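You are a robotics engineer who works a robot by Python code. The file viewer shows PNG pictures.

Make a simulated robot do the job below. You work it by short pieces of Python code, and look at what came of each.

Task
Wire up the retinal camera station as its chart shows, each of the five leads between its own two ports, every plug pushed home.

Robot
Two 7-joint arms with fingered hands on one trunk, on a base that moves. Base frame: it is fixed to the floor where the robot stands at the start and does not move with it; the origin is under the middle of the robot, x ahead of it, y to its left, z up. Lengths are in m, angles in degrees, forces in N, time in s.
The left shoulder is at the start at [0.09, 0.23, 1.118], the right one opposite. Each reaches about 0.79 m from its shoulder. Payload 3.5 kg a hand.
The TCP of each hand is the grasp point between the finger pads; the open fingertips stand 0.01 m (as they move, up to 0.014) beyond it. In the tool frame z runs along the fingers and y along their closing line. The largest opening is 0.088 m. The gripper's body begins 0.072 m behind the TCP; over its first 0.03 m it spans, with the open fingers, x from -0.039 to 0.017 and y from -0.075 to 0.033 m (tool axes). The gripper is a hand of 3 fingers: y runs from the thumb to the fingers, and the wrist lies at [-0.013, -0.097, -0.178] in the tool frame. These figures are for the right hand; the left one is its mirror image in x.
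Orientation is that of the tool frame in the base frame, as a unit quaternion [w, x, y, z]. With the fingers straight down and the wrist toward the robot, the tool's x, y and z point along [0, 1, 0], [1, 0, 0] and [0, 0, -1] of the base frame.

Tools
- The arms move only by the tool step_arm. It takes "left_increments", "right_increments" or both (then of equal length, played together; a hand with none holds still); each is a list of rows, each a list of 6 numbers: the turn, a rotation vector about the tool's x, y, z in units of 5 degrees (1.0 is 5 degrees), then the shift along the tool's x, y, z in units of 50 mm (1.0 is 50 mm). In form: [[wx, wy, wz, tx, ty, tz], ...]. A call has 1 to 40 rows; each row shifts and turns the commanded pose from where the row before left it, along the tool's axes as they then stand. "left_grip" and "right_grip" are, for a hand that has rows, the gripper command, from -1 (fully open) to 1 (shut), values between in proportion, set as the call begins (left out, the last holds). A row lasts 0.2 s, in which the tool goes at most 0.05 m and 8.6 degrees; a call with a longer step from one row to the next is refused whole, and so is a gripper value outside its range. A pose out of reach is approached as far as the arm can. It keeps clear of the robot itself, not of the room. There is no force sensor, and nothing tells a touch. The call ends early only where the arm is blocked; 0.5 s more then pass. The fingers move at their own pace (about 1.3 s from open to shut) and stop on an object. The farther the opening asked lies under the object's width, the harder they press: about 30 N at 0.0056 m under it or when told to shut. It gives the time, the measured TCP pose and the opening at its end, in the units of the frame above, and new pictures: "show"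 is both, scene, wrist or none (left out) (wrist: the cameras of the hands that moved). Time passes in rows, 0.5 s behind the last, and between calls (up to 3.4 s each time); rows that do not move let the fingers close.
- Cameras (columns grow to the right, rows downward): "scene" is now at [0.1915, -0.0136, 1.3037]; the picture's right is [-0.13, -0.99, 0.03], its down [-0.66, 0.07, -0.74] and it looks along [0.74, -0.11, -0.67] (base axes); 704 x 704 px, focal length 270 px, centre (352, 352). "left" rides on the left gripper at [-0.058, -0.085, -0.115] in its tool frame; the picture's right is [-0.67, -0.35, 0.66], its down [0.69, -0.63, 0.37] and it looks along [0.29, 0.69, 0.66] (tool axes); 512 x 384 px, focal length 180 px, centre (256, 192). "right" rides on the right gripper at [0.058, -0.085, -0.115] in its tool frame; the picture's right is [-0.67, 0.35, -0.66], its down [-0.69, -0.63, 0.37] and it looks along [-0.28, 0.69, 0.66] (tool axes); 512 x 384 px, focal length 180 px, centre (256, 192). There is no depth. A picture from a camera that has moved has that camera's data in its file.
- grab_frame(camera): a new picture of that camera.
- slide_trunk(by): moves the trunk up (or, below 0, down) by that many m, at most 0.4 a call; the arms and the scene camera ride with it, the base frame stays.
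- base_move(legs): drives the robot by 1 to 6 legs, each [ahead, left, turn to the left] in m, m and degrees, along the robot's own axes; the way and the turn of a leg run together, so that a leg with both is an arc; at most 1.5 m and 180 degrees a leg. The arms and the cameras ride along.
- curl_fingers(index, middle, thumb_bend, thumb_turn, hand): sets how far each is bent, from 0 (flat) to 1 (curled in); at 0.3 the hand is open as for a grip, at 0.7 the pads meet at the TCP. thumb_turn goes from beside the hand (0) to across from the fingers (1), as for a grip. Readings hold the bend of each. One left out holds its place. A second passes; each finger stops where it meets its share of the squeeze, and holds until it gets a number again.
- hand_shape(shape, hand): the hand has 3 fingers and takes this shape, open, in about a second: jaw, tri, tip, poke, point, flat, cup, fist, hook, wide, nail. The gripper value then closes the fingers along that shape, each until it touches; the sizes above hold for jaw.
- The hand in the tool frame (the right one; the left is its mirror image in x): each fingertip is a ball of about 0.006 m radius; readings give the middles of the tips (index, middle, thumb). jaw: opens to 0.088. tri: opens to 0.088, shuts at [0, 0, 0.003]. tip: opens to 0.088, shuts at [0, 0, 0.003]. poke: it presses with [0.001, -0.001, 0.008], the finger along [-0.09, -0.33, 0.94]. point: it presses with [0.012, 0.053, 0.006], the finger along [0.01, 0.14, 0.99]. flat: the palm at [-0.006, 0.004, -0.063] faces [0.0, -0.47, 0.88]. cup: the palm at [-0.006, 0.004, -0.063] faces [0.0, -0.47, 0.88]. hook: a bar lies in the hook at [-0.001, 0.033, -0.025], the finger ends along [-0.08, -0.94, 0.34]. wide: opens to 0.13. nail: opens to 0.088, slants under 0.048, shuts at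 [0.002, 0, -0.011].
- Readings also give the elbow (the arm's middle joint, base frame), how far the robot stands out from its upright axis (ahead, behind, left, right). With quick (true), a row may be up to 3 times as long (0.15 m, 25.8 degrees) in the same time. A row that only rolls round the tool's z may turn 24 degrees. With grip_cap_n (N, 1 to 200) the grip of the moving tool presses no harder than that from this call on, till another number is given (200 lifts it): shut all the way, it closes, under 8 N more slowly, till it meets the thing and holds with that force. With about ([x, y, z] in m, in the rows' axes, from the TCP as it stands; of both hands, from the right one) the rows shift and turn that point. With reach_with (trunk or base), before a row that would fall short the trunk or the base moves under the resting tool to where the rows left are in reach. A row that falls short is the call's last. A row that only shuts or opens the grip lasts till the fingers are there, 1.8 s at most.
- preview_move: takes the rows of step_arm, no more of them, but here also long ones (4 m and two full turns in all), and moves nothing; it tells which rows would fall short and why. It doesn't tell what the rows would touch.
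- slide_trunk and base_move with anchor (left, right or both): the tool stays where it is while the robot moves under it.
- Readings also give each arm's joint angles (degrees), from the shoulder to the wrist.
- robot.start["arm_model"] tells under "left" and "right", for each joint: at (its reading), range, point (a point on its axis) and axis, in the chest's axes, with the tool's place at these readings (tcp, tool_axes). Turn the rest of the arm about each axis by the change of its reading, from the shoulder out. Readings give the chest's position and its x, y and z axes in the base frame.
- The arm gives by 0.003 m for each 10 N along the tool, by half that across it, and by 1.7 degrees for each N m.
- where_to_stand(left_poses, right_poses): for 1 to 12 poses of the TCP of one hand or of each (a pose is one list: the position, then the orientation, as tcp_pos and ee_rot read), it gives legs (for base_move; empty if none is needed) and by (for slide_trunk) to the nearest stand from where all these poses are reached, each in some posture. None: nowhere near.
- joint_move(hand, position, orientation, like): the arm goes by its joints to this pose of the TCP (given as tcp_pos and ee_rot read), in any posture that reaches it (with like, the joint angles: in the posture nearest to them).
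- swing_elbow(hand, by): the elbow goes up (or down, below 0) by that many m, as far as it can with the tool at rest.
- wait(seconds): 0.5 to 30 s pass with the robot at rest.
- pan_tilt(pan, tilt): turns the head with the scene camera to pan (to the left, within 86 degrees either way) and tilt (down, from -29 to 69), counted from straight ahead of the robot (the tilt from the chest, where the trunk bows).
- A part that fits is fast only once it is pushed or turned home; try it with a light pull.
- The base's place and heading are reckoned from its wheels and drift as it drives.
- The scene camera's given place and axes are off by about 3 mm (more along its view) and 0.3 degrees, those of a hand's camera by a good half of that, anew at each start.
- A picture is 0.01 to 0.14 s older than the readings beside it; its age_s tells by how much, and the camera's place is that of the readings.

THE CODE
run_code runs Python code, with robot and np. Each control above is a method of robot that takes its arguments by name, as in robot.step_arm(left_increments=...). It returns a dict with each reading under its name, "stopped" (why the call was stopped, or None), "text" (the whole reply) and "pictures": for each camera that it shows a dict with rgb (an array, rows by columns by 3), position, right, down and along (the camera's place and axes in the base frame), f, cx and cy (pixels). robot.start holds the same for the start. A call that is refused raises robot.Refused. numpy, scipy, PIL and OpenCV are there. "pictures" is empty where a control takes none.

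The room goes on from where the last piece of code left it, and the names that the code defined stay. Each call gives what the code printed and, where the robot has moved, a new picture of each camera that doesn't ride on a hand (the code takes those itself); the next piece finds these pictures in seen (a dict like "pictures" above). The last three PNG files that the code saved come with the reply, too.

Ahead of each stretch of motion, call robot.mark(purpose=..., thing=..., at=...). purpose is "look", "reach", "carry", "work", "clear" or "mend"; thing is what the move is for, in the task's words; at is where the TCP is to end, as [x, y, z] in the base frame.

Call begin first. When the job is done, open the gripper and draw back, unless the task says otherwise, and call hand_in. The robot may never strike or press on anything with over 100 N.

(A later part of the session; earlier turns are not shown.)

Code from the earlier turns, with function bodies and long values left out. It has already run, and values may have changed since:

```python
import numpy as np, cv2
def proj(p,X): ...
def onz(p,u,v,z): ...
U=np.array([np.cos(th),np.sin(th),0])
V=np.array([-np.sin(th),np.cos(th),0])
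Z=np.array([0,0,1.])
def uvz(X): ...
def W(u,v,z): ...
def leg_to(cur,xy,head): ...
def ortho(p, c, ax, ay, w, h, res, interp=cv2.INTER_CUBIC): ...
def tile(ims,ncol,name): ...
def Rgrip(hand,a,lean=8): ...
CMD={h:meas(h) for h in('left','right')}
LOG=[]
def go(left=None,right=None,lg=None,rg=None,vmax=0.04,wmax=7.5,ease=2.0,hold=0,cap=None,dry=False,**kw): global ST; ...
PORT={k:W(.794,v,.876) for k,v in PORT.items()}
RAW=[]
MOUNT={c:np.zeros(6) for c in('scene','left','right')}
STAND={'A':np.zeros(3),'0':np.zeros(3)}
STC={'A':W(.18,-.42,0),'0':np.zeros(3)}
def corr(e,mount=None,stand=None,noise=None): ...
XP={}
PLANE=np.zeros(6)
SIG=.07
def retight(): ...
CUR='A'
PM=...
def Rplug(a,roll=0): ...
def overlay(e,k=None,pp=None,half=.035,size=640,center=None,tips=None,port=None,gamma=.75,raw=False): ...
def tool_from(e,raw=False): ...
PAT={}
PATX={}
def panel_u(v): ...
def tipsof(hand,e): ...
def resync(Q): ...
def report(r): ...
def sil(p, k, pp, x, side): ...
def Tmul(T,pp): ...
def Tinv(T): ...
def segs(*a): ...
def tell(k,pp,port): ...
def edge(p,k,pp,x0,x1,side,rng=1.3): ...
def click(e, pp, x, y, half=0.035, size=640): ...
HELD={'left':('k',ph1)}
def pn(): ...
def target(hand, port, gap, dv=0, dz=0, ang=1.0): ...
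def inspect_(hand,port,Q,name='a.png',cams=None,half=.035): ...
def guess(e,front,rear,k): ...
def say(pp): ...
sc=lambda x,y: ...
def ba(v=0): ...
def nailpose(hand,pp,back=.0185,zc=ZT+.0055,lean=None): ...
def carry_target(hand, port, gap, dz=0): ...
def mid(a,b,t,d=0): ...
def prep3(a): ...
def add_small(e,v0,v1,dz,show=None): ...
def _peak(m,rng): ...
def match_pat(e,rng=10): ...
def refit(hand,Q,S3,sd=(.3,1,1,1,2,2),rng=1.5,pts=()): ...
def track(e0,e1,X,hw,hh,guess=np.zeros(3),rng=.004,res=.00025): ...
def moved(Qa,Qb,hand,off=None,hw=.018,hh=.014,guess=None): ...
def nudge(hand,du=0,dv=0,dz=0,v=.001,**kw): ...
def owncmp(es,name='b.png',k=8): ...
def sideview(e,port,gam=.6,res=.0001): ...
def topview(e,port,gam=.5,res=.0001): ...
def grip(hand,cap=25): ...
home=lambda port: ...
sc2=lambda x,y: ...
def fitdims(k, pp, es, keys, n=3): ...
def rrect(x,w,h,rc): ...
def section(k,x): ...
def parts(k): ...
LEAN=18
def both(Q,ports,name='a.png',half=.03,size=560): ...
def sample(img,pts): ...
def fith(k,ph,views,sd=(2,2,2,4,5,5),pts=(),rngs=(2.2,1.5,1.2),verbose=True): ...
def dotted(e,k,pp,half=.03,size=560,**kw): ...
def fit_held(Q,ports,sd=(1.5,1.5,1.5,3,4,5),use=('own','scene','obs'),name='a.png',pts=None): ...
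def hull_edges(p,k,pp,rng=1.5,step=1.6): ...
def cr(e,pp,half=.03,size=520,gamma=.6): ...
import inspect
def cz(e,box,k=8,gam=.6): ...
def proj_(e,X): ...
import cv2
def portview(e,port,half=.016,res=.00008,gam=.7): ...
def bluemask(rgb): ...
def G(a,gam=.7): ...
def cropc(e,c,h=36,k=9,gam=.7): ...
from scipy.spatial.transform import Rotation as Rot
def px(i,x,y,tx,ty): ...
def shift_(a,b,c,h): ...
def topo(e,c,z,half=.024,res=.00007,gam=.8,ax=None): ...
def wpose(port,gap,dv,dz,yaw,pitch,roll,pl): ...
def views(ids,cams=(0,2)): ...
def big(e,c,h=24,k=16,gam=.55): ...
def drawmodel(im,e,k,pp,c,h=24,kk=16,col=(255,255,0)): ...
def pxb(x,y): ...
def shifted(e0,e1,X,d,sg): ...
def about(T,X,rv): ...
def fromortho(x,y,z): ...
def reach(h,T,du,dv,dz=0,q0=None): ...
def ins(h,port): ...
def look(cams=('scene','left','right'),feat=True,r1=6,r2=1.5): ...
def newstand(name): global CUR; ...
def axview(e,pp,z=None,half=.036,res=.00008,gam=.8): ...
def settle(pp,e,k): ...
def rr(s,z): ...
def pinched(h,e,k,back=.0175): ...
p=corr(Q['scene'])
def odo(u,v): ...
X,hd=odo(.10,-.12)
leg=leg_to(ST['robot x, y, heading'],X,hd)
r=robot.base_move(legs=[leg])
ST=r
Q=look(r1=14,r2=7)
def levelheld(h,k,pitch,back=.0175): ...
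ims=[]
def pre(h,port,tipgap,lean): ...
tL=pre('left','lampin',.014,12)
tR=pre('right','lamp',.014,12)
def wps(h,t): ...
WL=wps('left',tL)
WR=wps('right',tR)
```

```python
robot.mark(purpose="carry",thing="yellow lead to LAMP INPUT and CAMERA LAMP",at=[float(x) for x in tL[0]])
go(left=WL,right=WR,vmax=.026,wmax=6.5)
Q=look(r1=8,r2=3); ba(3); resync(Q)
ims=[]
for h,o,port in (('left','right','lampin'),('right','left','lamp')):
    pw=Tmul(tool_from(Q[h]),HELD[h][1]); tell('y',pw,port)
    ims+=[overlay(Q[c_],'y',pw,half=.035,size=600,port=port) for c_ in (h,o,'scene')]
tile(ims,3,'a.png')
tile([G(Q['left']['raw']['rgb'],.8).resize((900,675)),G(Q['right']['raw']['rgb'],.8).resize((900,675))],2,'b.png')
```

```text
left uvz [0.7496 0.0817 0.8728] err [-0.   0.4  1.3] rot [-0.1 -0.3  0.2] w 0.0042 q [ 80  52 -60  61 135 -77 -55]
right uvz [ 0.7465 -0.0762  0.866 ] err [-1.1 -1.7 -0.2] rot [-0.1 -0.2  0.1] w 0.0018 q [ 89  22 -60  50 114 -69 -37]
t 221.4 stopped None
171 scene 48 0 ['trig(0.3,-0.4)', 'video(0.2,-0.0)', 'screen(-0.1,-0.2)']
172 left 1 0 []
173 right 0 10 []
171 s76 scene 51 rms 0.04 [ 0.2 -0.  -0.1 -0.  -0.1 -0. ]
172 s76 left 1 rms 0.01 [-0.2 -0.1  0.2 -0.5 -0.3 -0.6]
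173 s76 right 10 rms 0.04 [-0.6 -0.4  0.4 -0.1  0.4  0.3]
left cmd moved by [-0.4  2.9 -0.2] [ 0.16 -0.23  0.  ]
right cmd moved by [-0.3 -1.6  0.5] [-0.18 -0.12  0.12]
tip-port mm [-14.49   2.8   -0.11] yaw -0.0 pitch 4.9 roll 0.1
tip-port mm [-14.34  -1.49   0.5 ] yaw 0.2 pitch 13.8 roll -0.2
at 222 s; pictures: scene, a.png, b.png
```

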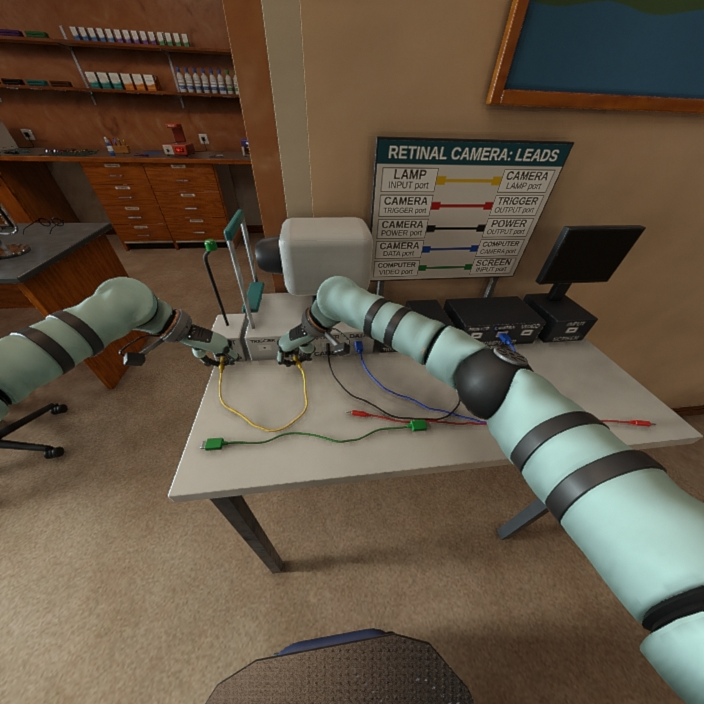

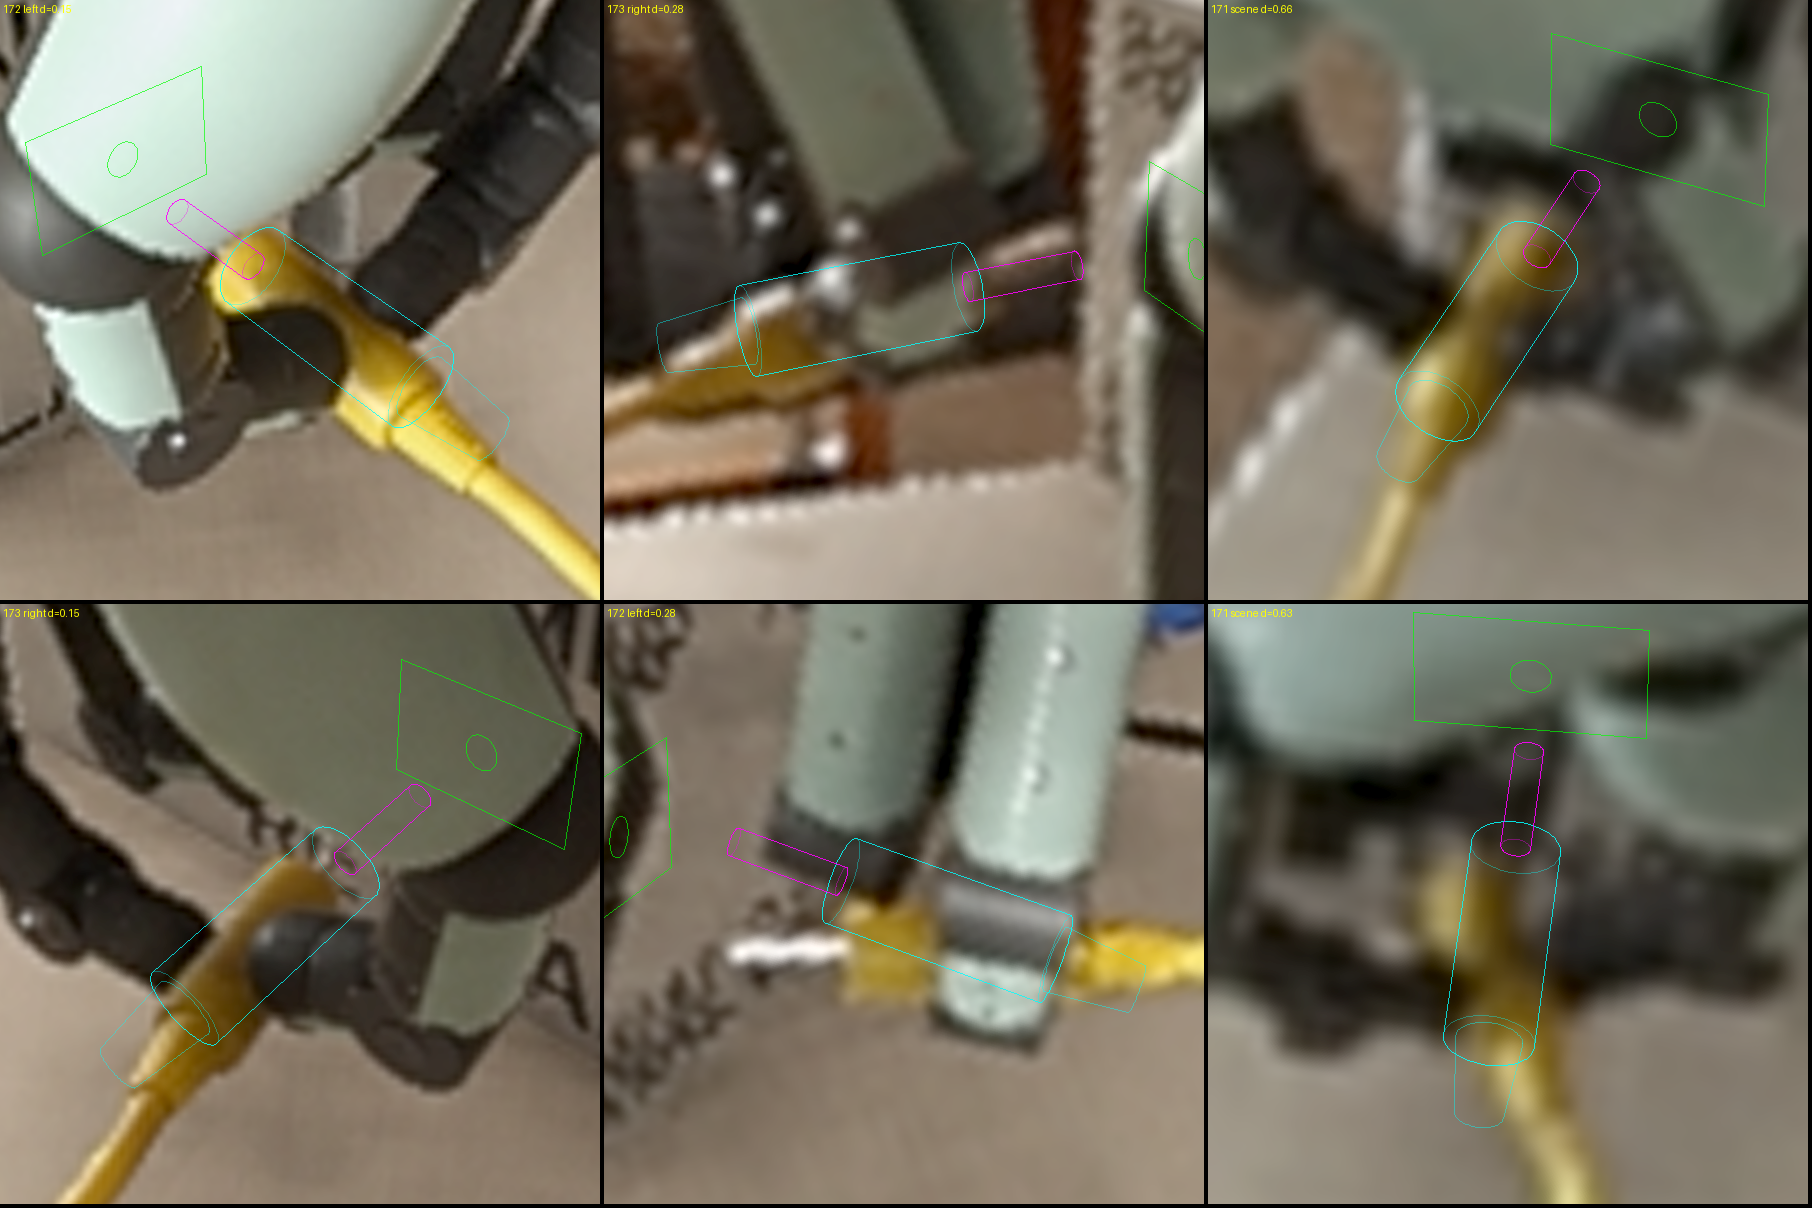

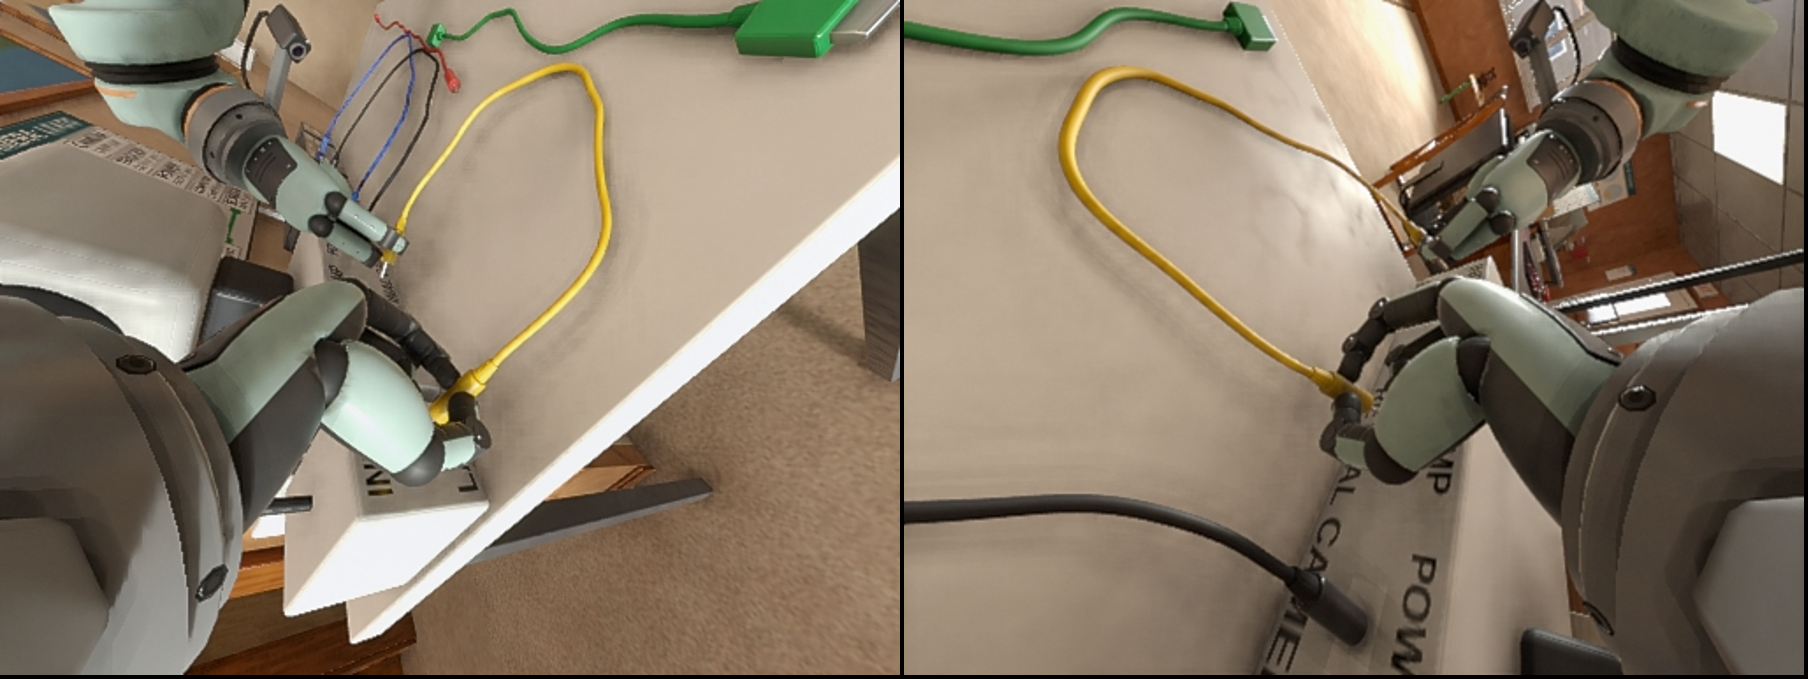

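```python
def cfit(h,clicks,half=.035,size=600,sd=(4,4,4,.1,20,20),base=None,ph0=None):
    k,ph=HELD[h]; T=tool_from(Q[h]); pw=base or Tmul(T,ph); o='left' if h=='right' else 'right'; cam=dict(own=h,obs=o,scene='scene'); pts=[]
    for u_,x,(a,b),sg in clicks:
        e=Q[cam[u_]]; pts.append((e,T,np.array([x*1e-3,0,0]),click(e,pw,a,b,half,size),sg))
    ph=fith(k,ph0 or ph,[],sd=sd,pts=pts,rngs=(1,1)); pw2=Tmul(T,ph)
    print('res px',[np.round(proj(corr(e),pw2[0]+pw2[1]@X)-px,1).tolist() for e,_,X,px,_ in pts])
    return ph
phR=cfit('right',[('obs',14,(124,346),.4),('obs',0,(244,344),.4),('obs',-37,(590,355),1.5),('scene',0,(247,276),.6),('scene',-27,(317,436),.6),('scene',-37,(340,511),.6),('own',-37,(148,491),.6),('own',-27,(205,431),.6),('own',0,(305,290),1.)])
phL=cfit('left',[('obs',-37,(68,383),.5),('obs',-27,(166,352),.6),('scene',0,(319,240),.6),('scene',-27,(237,410),.6),('scene',-37,(202,485),.6),('own',-37,(480,477),.6),('own',-27,(410,412),.6),('own',0,(243,275),1.)])
HELD['right']=('y',phR); HELD['left']=('y',phL)
def showheld(ports,half=.035,size=600,name='a.png'):
    ims=[]
    for h,port in ports.items():
        o='left' if h=='right' else 'right'; k,ph=HELD[h]
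        pw=Tmul(tool_from(Q[h]),ph); print(h,end=' '); tell(k,pw,port)
        t=np.array(ST[h+'_fingertips']); print('   tips in plug frame',np.round((t[[0,2]]-ph[0])@ph[1]*1e3,1).tolist())
        ims+=[overlay(Q[c_],k,pw,half=half,size=size,port=port) for c_ in (h,o,'scene')]
    tile(ims,3,name)
showheld({'left':'lampin','right':'lamp'})
```

```text
change [-3.88  4.65 -5.56 -0.   13.03 19.52] +- [0.42 0.79 0.53 0.1  1.25 1.82] tip sd [1.15 0.72] n [] med []
res px [[-0.2, -0.0], [-0.0, 0.0], [-1.6, 1.9], [1.1, 0.8], [0.1, 0.7], [-0.2, -0.0], [0.1, 0.7], [0.0, -0.8], [-0.7, -0.2]]
change [ 0.35  1.62 -0.14 -0.   -7.35  2.03] +- [0.47 0.82 1.23 0.1  2.28 1.59] tip sd [1.17 1.75] n [] med []
res px [[-0.2, 0.2], [-0.8, -1.0], [0.2, 0.6], [-0.2, 0.8], [-0.4, 0.4], [-1.4, 0.1], [-0.3, 0.1], [-0.5, 0.2]]
left tip-port mm [-14.41   4.91   1.56] yaw 2.0 pitch 12.3 roll -0.2
   tips in plug frame [[-17.4, -7.7, 4.3], [-16.4, 8.2, 4.1]]
right tip-port mm [-17.18   7.75  -9.14] yaw 19.5 pitch 0.2 roll -2.6
   tips in plug frame [[-18.5, 8.0, 2.5], [-18.9, -8.7, 4.2]]
at 222 s; pictures: a.png
```

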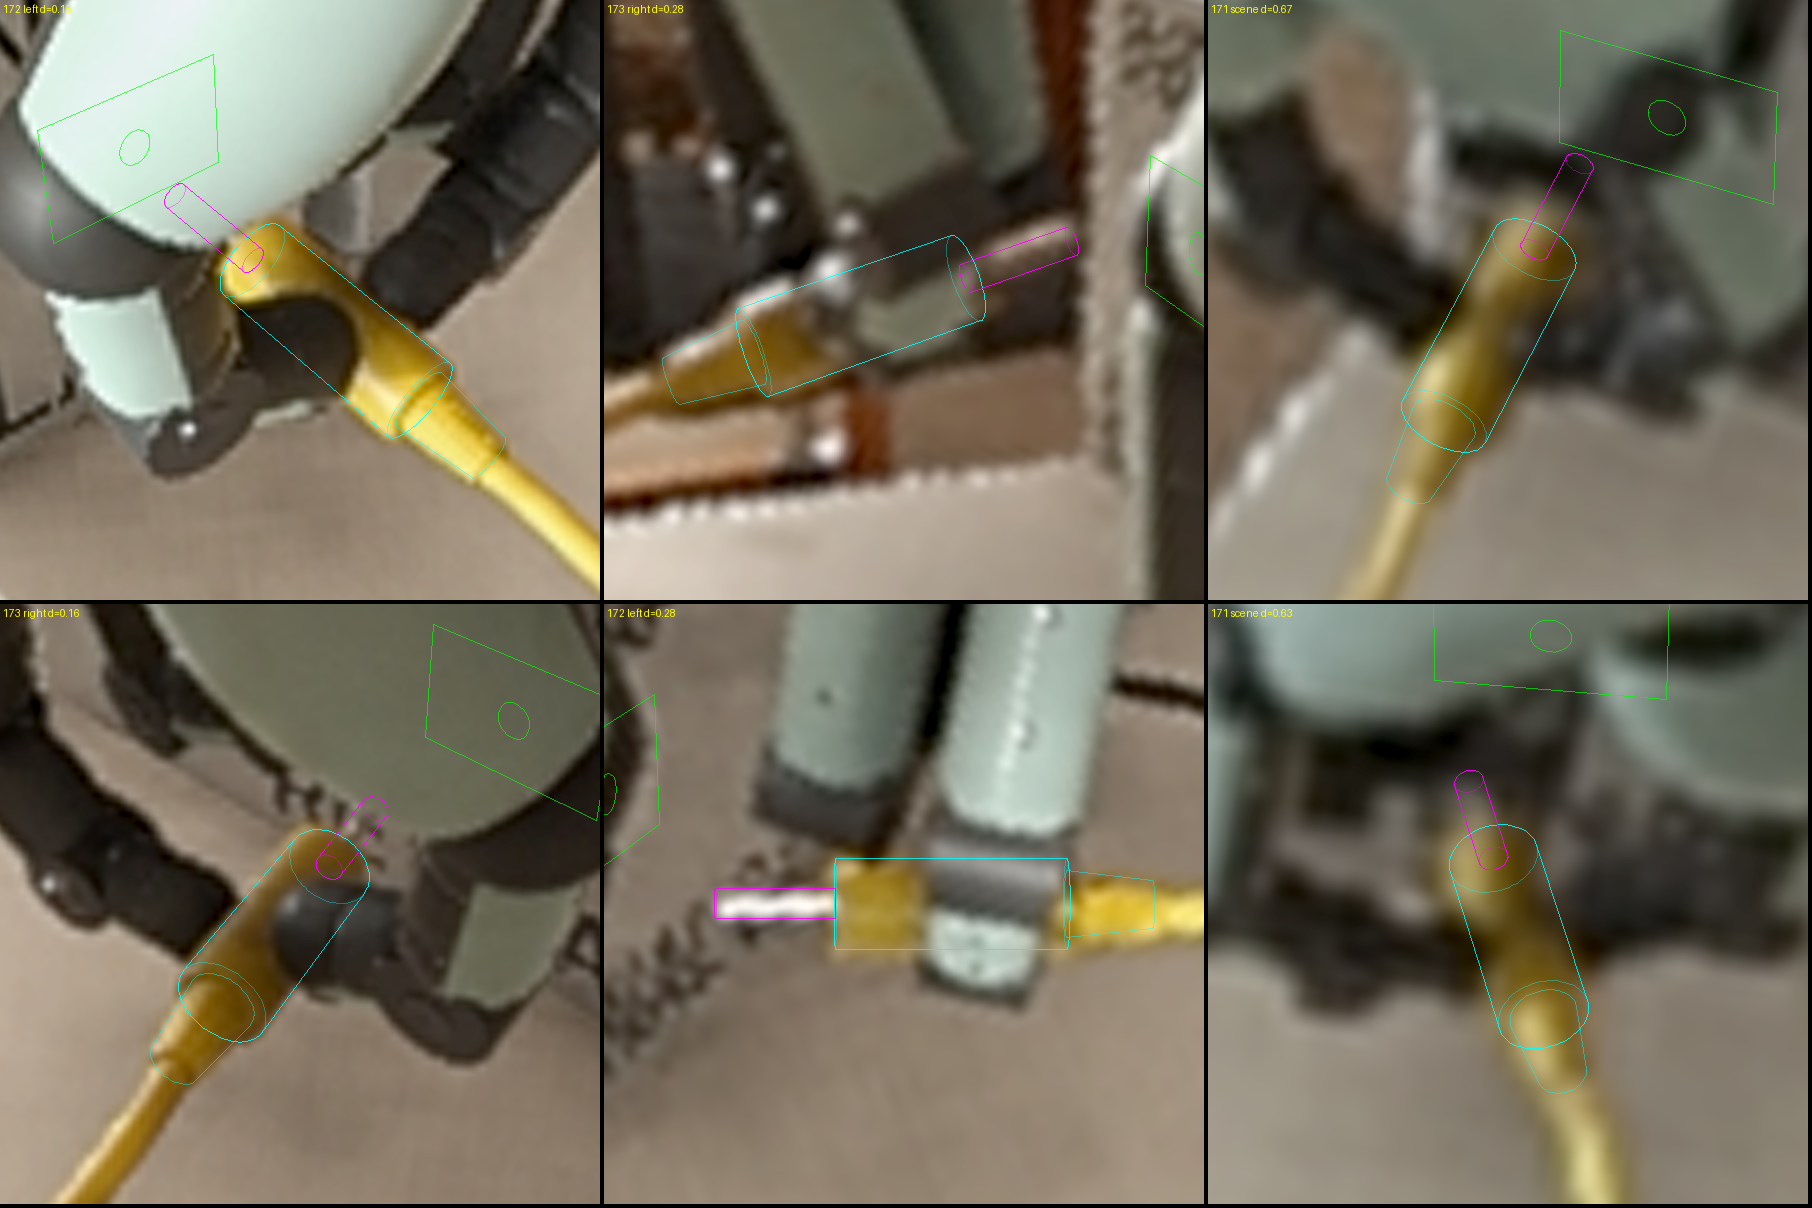

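```python
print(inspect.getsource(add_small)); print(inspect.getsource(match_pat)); print(PLANE)
print({k:np.round(uvz(v),4).tolist() for k,v in PORT.items()})
print(len(PAT), sorted(set(round(float(uvz(PATX[k])[1]),2) for k in PAT)) if isinstance(PAT,dict) else PAT[:2])
print(ST['right_fingertips'],ST['left_fingertips'],ST['right_bend'],ST['left_bend'])
```

```text
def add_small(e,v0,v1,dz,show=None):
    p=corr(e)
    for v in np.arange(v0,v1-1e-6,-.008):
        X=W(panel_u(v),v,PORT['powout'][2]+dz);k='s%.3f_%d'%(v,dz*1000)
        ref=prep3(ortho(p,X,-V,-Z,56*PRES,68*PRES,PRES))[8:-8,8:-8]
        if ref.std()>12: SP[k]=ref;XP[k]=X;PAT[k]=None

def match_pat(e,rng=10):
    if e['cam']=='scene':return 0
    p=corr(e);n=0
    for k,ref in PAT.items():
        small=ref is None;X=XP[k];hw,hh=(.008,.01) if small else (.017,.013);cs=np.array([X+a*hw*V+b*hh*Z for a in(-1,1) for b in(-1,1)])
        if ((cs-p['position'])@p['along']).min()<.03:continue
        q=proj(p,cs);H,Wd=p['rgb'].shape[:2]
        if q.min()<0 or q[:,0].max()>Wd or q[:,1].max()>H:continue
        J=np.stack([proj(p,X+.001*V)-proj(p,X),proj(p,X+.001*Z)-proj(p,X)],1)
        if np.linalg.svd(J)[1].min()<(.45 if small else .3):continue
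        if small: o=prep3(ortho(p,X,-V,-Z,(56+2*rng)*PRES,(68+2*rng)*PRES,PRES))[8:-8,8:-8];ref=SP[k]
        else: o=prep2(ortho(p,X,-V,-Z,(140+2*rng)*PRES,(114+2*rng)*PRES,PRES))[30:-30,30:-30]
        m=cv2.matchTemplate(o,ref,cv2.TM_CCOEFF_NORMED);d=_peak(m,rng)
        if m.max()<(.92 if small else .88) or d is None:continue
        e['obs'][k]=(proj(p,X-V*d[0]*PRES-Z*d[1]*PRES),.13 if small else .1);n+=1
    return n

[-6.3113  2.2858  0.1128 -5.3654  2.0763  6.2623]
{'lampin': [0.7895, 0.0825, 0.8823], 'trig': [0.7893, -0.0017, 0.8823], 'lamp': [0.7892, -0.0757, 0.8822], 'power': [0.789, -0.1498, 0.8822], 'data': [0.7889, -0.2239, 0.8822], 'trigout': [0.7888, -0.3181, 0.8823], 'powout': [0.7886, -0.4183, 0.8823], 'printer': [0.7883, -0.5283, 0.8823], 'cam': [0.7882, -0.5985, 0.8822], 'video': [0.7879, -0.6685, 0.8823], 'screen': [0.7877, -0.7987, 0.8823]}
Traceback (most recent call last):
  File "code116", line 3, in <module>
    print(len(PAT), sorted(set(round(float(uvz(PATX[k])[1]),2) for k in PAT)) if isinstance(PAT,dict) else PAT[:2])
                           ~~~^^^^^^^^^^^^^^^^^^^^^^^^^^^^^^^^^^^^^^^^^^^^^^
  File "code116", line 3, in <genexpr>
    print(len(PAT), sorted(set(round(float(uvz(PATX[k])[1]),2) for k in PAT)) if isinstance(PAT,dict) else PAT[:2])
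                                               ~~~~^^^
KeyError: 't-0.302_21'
at 222 s; pictures: none, as the robot has not moved
```

```python
print(sorted([k for k in PAT if k[0]=='s'],key=lambda k:(k.split('_')[1],float(k[1:].split('_')[0]))))
n0=len(PAT)
add_small(RAW[169],.104,.06,.021); add_small(RAW[169],.104,.06,-.029); add_small(RAW[169],.024,-.028,.021)
print(len(PAT)-n0)
for i in (169,172,173): print(i,match_pat(RAW[i],rng=16),[k for k in RAW[i]['obs']])
retight(); ba(3)
a=ortho(corr(RAW[172]),W(.7895,.02,.878),-V,-Z,.22,.085,.00013); b=ortho(corr(RAW[169]),W(.7895,.02,.878),-V,-Z,.22,.085,.00013); c_=ortho(corr(RAW[173]),W(.7895,-.09,.878),-V,-Z,.22,.085,.00013)
tile([G(a),G(b)],1,'b.png')
print(ST['right_fingertips'],ST['left_fingertips'],ST['right_bend'],ST['left_bend'])
```

```text
['s-0.645_-29', 's-0.637_-29', 's-0.629_-29', 's-0.621_-29', 's-0.613_-29', 's-0.605_-29', 's-0.597_-29', 's-0.589_-29', 's-0.581_-29', 's-0.573_-29', 's-0.565_-29', 's-0.557_-29', 's-0.549_-29', 's-0.445_-29', 's-0.437_-29', 's-0.429_-29', 's-0.421_-29', 's-0.413_-29', 's-0.405_-29', 's-0.397_-29', 's-0.389_-29', 's-0.341_-29', 's-0.333_-29', 's-0.325_-29', 's-0.317_-29', 's-0.309_-29', 's-0.301_-29', 's-0.293_-29', 's-0.189_-29', 's-0.181_-29', 's-0.173_-29', 's-0.165_-29', 's-0.150_-29', 's-0.142_-29', 's-0.134_-29', 's-0.126_-29', 's-0.118_-29', 's-0.110_-29', 's-0.102_-29', 's-0.094_-29', 's-0.086_-29', 's-0.078_-29', 's-0.070_-29', 's-0.665_21', 's-0.657_21', 's-0.625_21', 's-0.617_21', 's-0.609_21', 's-0.601_21', 's-0.593_21', 's-0.585_21', 's-0.577_21', 's-0.569_21', 's-0.553_21', 's-0.545_21', 's-0.537_21', 's-0.529_21', 's-0.521_21', 's-0.513_21', 's-0.505_21', 's-0.445_21', 's-0.437_21', 's-0.429_21', 's-0.421_21', 's-0.413_21', 's-0.405_21', 's-0.397_21', 's-0.389_21',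 's-0.341_21', 's-0.333_21', 's-0.325_21', 's-0.317_21', 's-0.309_21', 's-0.301_21', 's-0.293_21', 's-0.239_21', 's-0.231_21', 's-0.223_21', 's-0.215_21', 's-0.207_21', 's-0.162_21', 's-0.154_21', 's-0.146_21', 's-0.138_21', 's-0.130_21', 's-0.122_21', 's-0.094_21', 's-0.086_21', 's-0.078_21', 's-0.070_21']
19
169 21 ['s-0.070_-29', 's-0.078_-29', 's-0.086_-29', 's-0.094_-29', 'lampin', 'trig', 'lamp', 's0.104_21', 's0.096_21', 's0.088_21', 's0.080_21', 's0.072_21', 's0.064_21', 's0.088_-29', 's0.080_-29', 's0.072_-29', 's0.064_-29', 's0.024_21', 's0.016_21', 's0.008_21', 's0.000_21', 's-0.008_21', 's-0.016_21', 's-0.024_21']
172 2 [('c', 4, 5), 's0.104_21', 's0.104_-29']
173 10 ['t-0.110_-29', 's-0.094_21', 's-0.122_21', 's-0.130_21', 's-0.138_21', 's-0.094_-29', 's-0.102_-29', 's-0.110_-29', 's-0.118_-29', 's-0.126_-29']
171 s76 scene 51 rms 0.04 [ 0.2 -0.  -0.1 -0.  -0.1 -0. ]
172 s76 left 2 rms 0.01 [-0.2 -0.1  0.2 -0.5 -0.3 -0.6]
173 s76 right 10 rms 0.04 [-0.6 -0.4  0.4 -0.2  0.3  0.3]
[[0.0067, 0.0049, -0.0101], [-0.0066, -0.0004, -0.0503], [0.0012, -0.0109, -0.0114]] [[-0.0031, 0.0056, -0.011], [0.0066, -0.0006, -0.05], [-0.0027, -0.0104, -0.0109]] [0.75, 1.0, 0.5, 1.0] [0.75, 1.0, 0.5, 1.0]
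at 222 s; pictures: b.png
```

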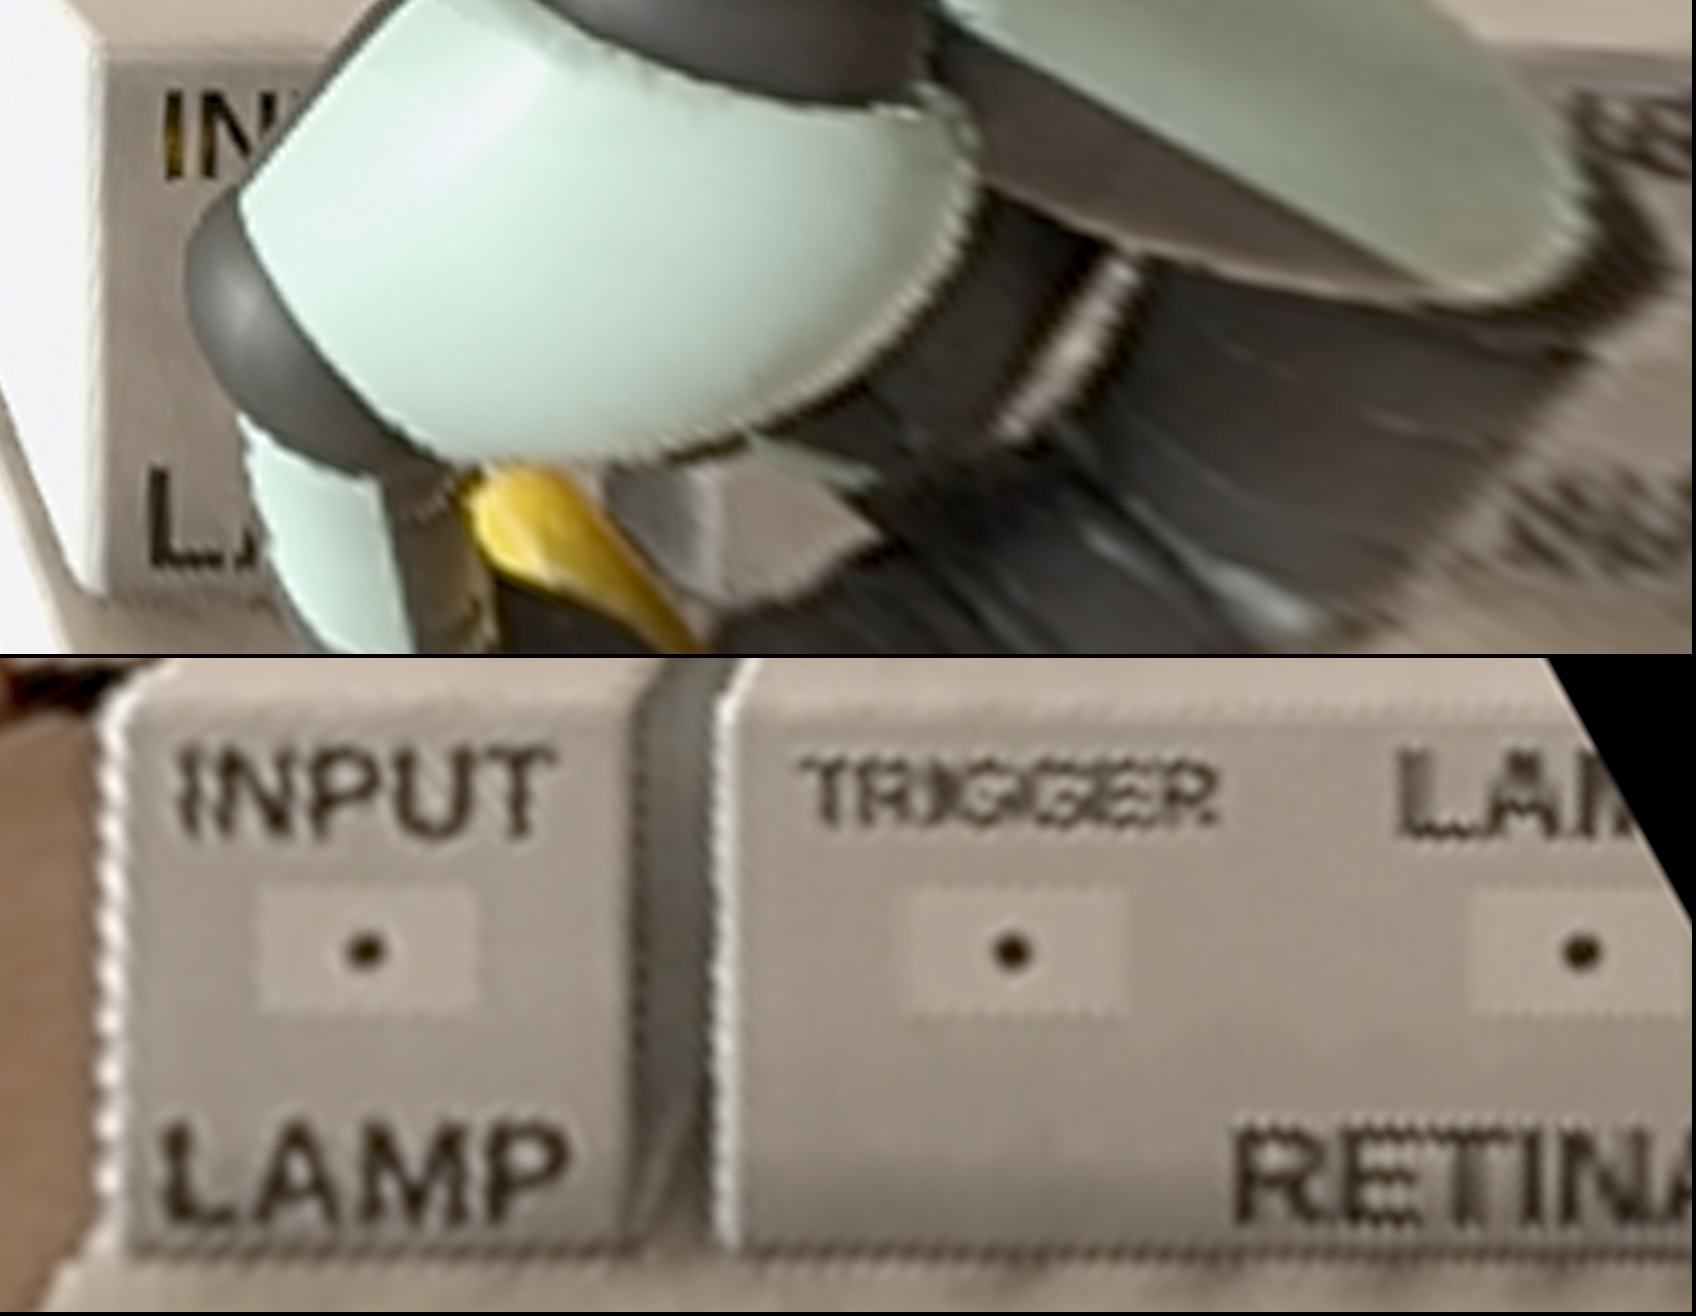

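```python
def tie(e,ref,port,v,z,hw,hh,rng=.004,res=.00015,sg=.15):
    X=W(float(uvz(PORT[port])[0]),v,z)
    def g(a): return cv2.GaussianBlur(a.astype(np.float32).mean(-1),(0,0),4)
    t=g(ortho(corr(ref),X,-V,-Z,2*hw,2*hh,res)); o=g(ortho(corr(e),X,-V,-Z,2*(hw+rng),2*(hh+rng),res))
    m=cv2.matchTemplate(o,t,cv2.TM_CCOEFF_NORMED); _,mx,_,l=cv2.minMaxLoc(m)
    d=(np.array(l)-(np.array(m.shape[::-1])-1)/2)*res; print('tie',e['id'],round(mx,2),np.round(d*1e3,2))
    if mx>.85: e['obs'][port]=(proj(corr(e),PORT[port]-V*d[0]-Z*d[1]),sg)
    return d
for k in ('s0.104_21','s0.104_-29'): RAW[172]['obs'].pop(k,None)
oldL=Tmul(tool_from(Q['left']),HELD['left'][1])
cl=[('obs',-37,(68,383),.5),('obs',-27,(166,352),.6),('scene',0,(319,240),.6),('scene',-27,(237,410),.6),('scene',-37,(202,485),.6),('own',-37,(480,477),.6),('own',-27,(410,412),.6),('own',0,(243,275),1.)]
# keep the pixels of the present overlay before the cameras are re-estimated
def pxs(h,pw,cl,half=.035,size=600):
    o='left' if h=='right' else 'right'; cam=dict(own=h,obs=o,scene='scene')
    return [(Q[cam[u_]],np.array([x*1e-3,0,0]),click(Q[cam[u_]],pw,a,b,half,size),sg) for u_,x,(a,b),sg in cl]
def pfit(h,P_,sd=(4,4,4,.1,20,20)):
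    k,ph=HELD[h]; T=tool_from(Q[h]); pts=[(e,T,X,px,sg) for e,X,px,sg in P_]
    ph=fith(k,ph,[],sd=sd,pts=pts,rngs=(1,1)); pw=Tmul(T,ph); HELD[h]=(k,ph)
    print('res px',[np.round(proj(corr(e),pw[0]+pw[1]@X)-px,1).tolist() for e,_,X,px,_ in pts])
PL=pxs('left',oldL,[('obs',-37,(66,380),.4),('obs',-27,(150,352),.6),('obs',14,(462,236),.5),('scene',0,(326,246),.6),('scene',-27,(240,418),.6),('scene',-37,(204,492),.6),('own',-37,(488,465),.5),('own',-27,(420,402),.5),('own',0,(254,262),.8)])
PR=pxs('right',Tmul(tool_from(Q['right']),HELD['right'][1]),[('obs',14,(112,302),.3),('obs',0,(232,301),.3),('obs',-37,(555,309),.8),('scene',0,(280,254),.6),('scene',-27,(332,412),.6),('scene',-37,(352,478),.6),('own',-37,(170,462),.5),('own',-27,(222,402),.5),('own',0,(328,264),.8)])
tie(RAW[172],RAW[169],'lampin',.1075,.903,.0065,.009); tie(RAW[172],RAW[169],'lampin',.109,.853,.006,.009)
retight(); ba(3); resync(Q)
pfit('left',PL); pfit('right',PR)
showheld({'left':'lampin','right':'lamp'})
```

```text
tie 172 0.91 [-2.32  0.22]
tie 172 0.96 [-2.32  0.37]
171 s76 scene 51 rms 0.04 [ 0.2 -0.  -0.1 -0.  -0.1 -0. ]
172 s76 left 1 rms 0.01 [-0.2 -0.1  0.2 -0.5 -0.3 -0.6]
173 s76 right 10 rms 0.04 [-0.6 -0.4  0.4 -0.2  0.3  0.3]
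left cmd moved by [-0.  0.  0.] [ 0. -0.  0.]
right cmd moved by [ 0.  0. -0.] [-0. -0.  0.]
change [-0.22  0.23  0.46  0.   -1.07 -0.1 ] +- [0.25 0.56 0.48 0.1  0.96 1.14] tip sd [0.81 0.68] n [] med []
res px [[-0.2, 0.1], [-0.1, -0.2], [0.1, 0.2], [-0.1, 0.2], [-0.3, 0.4], [-0.4, -0.0], [-0.4, -0.0], [0.2, 0.0], [-0.3, 0.1]]
change [-0.07  0.13 -0.21  0.   -0.46 -0.33] +- [0.27 0.56 0.35 0.1  0.83 1.14] tip sd [0.8  0.48] n [] med []
res px [[-0.1, -0.0], [0.1, 0.0], [-0.5, 0.3], [0.3, 0.1], [0.1, 0.1], [-0.0, -0.1], [0.0, 0.2], [-0.0, -0.4], [-0.1, -0.0]]
left tip-port mm [-14.79   5.1    2.23] yaw 1.9 pitch 13.4 roll -0.1
   tips in plug frame [[-17.1, -8.0, 4.1], [-16.1, 8.0, 4.0]]
right tip-port mm [-17.24   7.78  -9.27] yaw 19.1 pitch 0.6 roll -2.6
   tips in plug frame [[-18.4, 7.8, 2.8], [-18.8, -8.9, 4.6]]
at 222 s; pictures: a.png
```

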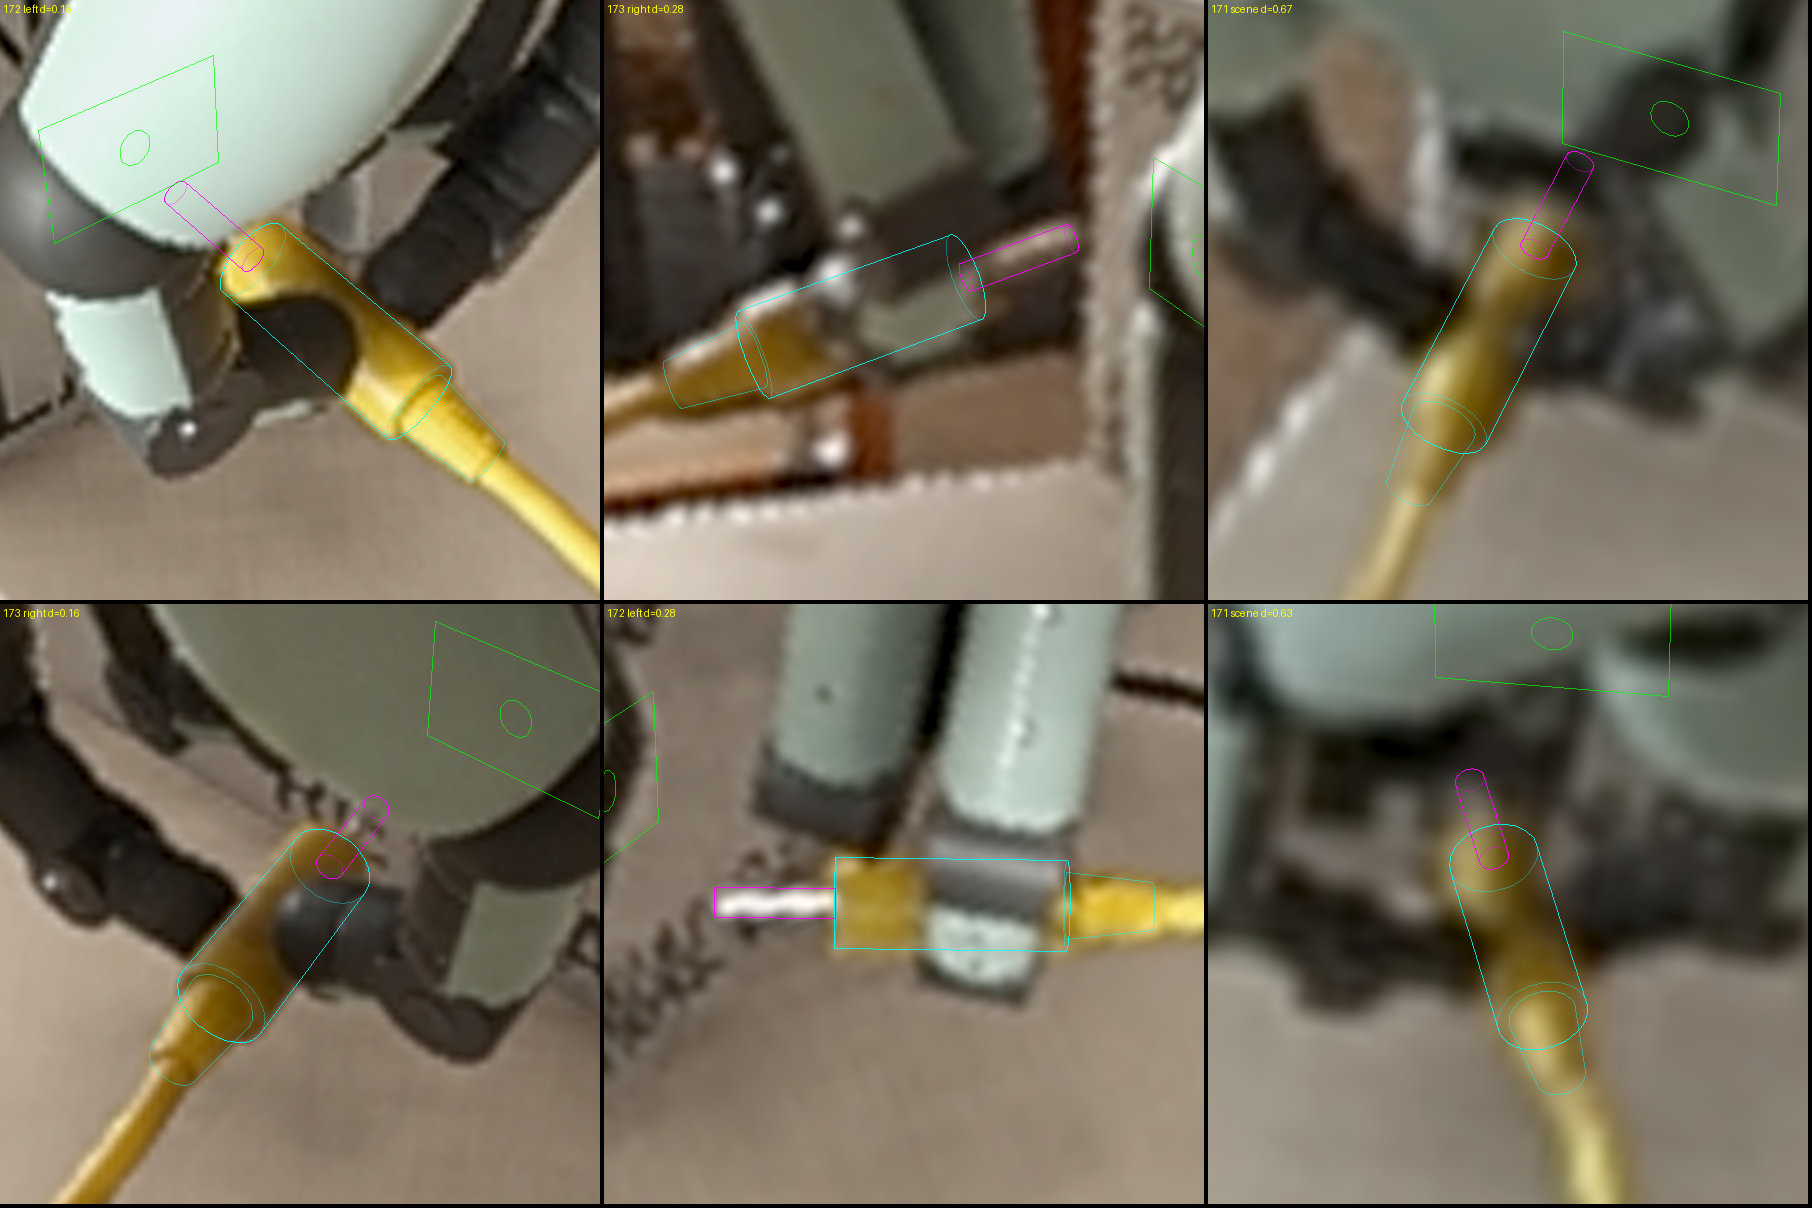

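```python
print([(k,round(float((uvz(XP[k])[0]-panel_u(uvz(XP[k])[1]))*1e3),1)) for k in XP if isinstance(k,str) and k[0] in 'st'][::6])
```

```text
[('t-0.302_21', 0.2), ('t-0.402_-29', 0.1), ('t-0.655_21', 0.1), ('t-0.085_21', 0.1), ('s-0.301_21', 0.1), ('s-0.389_21', 0.0), ('s-0.437_21', 0.1), ('s-0.325_-29', 0.1), ('s-0.413_-29', 0.1), ('s-0.513_21', 0.0), ('s-0.569_21', -0.0), ('s-0.617_21', -0.0), ('s-0.565_-29', 0.1), ('s-0.613_-29', 0.2), ('s-0.078_21', 0.0), ('s-0.146_21', 0.1), ('s-0.094_-29', 0.2), ('s-0.142_-29', 0.2), ('s-0.239_21', 0.1), ('s0.096_21', 0.0), ('s0.096_-29', 0.0), ('s0.016_21', 0.0)]
at 222 s; pictures: none, as the robot has not moved
```

```python
print(STAND,STC,MOUNT,SIG)
for i in (166,167,169,170,172,173):
    e=RAW[i]; h=e['cam']; T=tool_from(e); p=e['raw']
    print(i,h,'tool',np.round(uvz(T[0])*1e3,1),'reading',np.round(uvz(np.array(e['st'][h+'_tcp_pos']))*1e3,1),'noise',e['noise'].round(1),len(e['obs']))
```

```text
{'A': array([0., 0., 0.]), '0': array([-0.8058, -2.6754,  1.5591]), 'A2': array([-0.6028, -0.8371, -0.7739]), 'B': array([-1.7654,  1.3704, -3.8449])} {'A': array([ 0.2347, -0.3921,  0.    ]), '0': array([0., 0., 0.]), 'A2': array([ 0.1603, -0.4139,  0.    ]), 'B': array([ 0.1151, -0.1023,  0.    ])} {'scene': array([ 4.2274,  0.8226,  1.0367,  0.5273, -1.8974, -1.7181]), 'left': array([-0.1005, -1.1387, -3.0974, -1.8237, -1.0916, -1.5112]), 'right': array([ 0.0964,  0.357 , -2.9423,  3.6708, -1.5774, -0.8208])} 0.07
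166 left tool [ 547.8 -233.1  919.9] reading [ 548.3 -231.9  920.7] noise [ 0.6 -0.5 -0.  -0.4 -0.2  0.4] 24
167 right tool [ 564.6 -641.6  919.8] reading [ 563.9 -639.9  920.3] noise [-0.1 -0.7  0.2  0.  -2.6 -0.5] 53
169 left tool [542.6  80.4 919.5] reading [543.2  80.7 920. ] noise [-0.7  0.3 -0.7 -0.8  1.   0.9] 24
170 right tool [ 559.5 -328.   920.3] reading [ 561.8 -328.   920.2] noise [ 0.  -0.3  0.1  0.2  0.4  0.4] 37
172 left tool [749.2  84.1 871.3] reading [750.4  82.5 872.8] noise [-0.2 -0.1  0.2 -0.5 -0.3 -0.6] 1
173 right tool [747.4 -76.1 866.6] reading [747.9 -75.4 866. ] noise [-0.6 -0.4  0.4 -0.2  0.3  0.3] 10
at 222 s; pictures: none, as the robot has not moved
```

```python
_tie=tie
def tie(e,ref,port,*a,**k):
    d=_tie(e,ref,port,*a,**k)
    if port in e['obs']: e['noise']=e.get('noise',np.zeros(6))+np.r_[(V*d[0]+Z*d[1])*1e3,0,0,0]
    return d
tie(RAW[172],RAW[169],'lampin',.109,.853,.006,.009)
retight(); ba(3); resync(Q)
pfit('left',PL); pfit('right',PR)
showheld({'left':'lampin','right':'lamp'})
```

```text
tie 172 0.96 [-2.32  0.37]
171 s76 scene 51 rms 0.04 [ 0.2  0.1 -0.   0.  -0.1  0. ]
172 s76 left 2 rms 0.04 [ 0.1 -2.   0.7 -0.2  0.2  0.4]
173 s76 right 10 rms 0.04 [-0.6 -0.2  0.4 -0.1  0.3  0.3]
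left cmd moved by [-0.1 -2.   0.4] [0.02 0.02 0.06]
right cmd moved by [-0. -0.  0.] [ 0.   -0.    0.01]
change [-0.3   0.63  0.42 -0.    0.19  0.17] +- [0.25 0.61 0.51 0.1  0.96 1.18] tip sd [0.86 0.7 ] n [] med []
res px [[-0.1, -0.1], [0.0, -0.4], [0.2, 0.2], [0.4, 0.0], [0.3, 0.2], [0.2, -0.2], [-0.2, -0.1], [0.4, 0.1], [-0.1, 0.3]]
change [-0.64 -0.4   0.84  0.   -0.23 -0.05] +- [0.27 0.58 0.35 0.1  0.83 1.13] tip sd [0.82 0.49] n [] med []
res px [[-0.1, 0.0], [0.2, 0.0], [-0.2, 0.3], [0.5, -0.1], [0.3, 0.0], [0.2, -0.2], [-0.1, 0.1], [0.0, -0.4], [0.2, 0.0]]
left tip-port mm [-15.4    3.65   3.02] yaw 2.2 pitch 13.1 roll -0.2
   tips in plug frame [[-16.8, -8.6, 3.6], [-15.8, 7.4, 3.5]]
right tip-port mm [-17.76   7.18  -8.35] yaw 19.1 pitch 0.9 roll -2.6
   tips in plug frame [[-17.8, 8.1, 2.1], [-18.1, -8.5, 3.8]]
at 222 s; pictures: a.png
```

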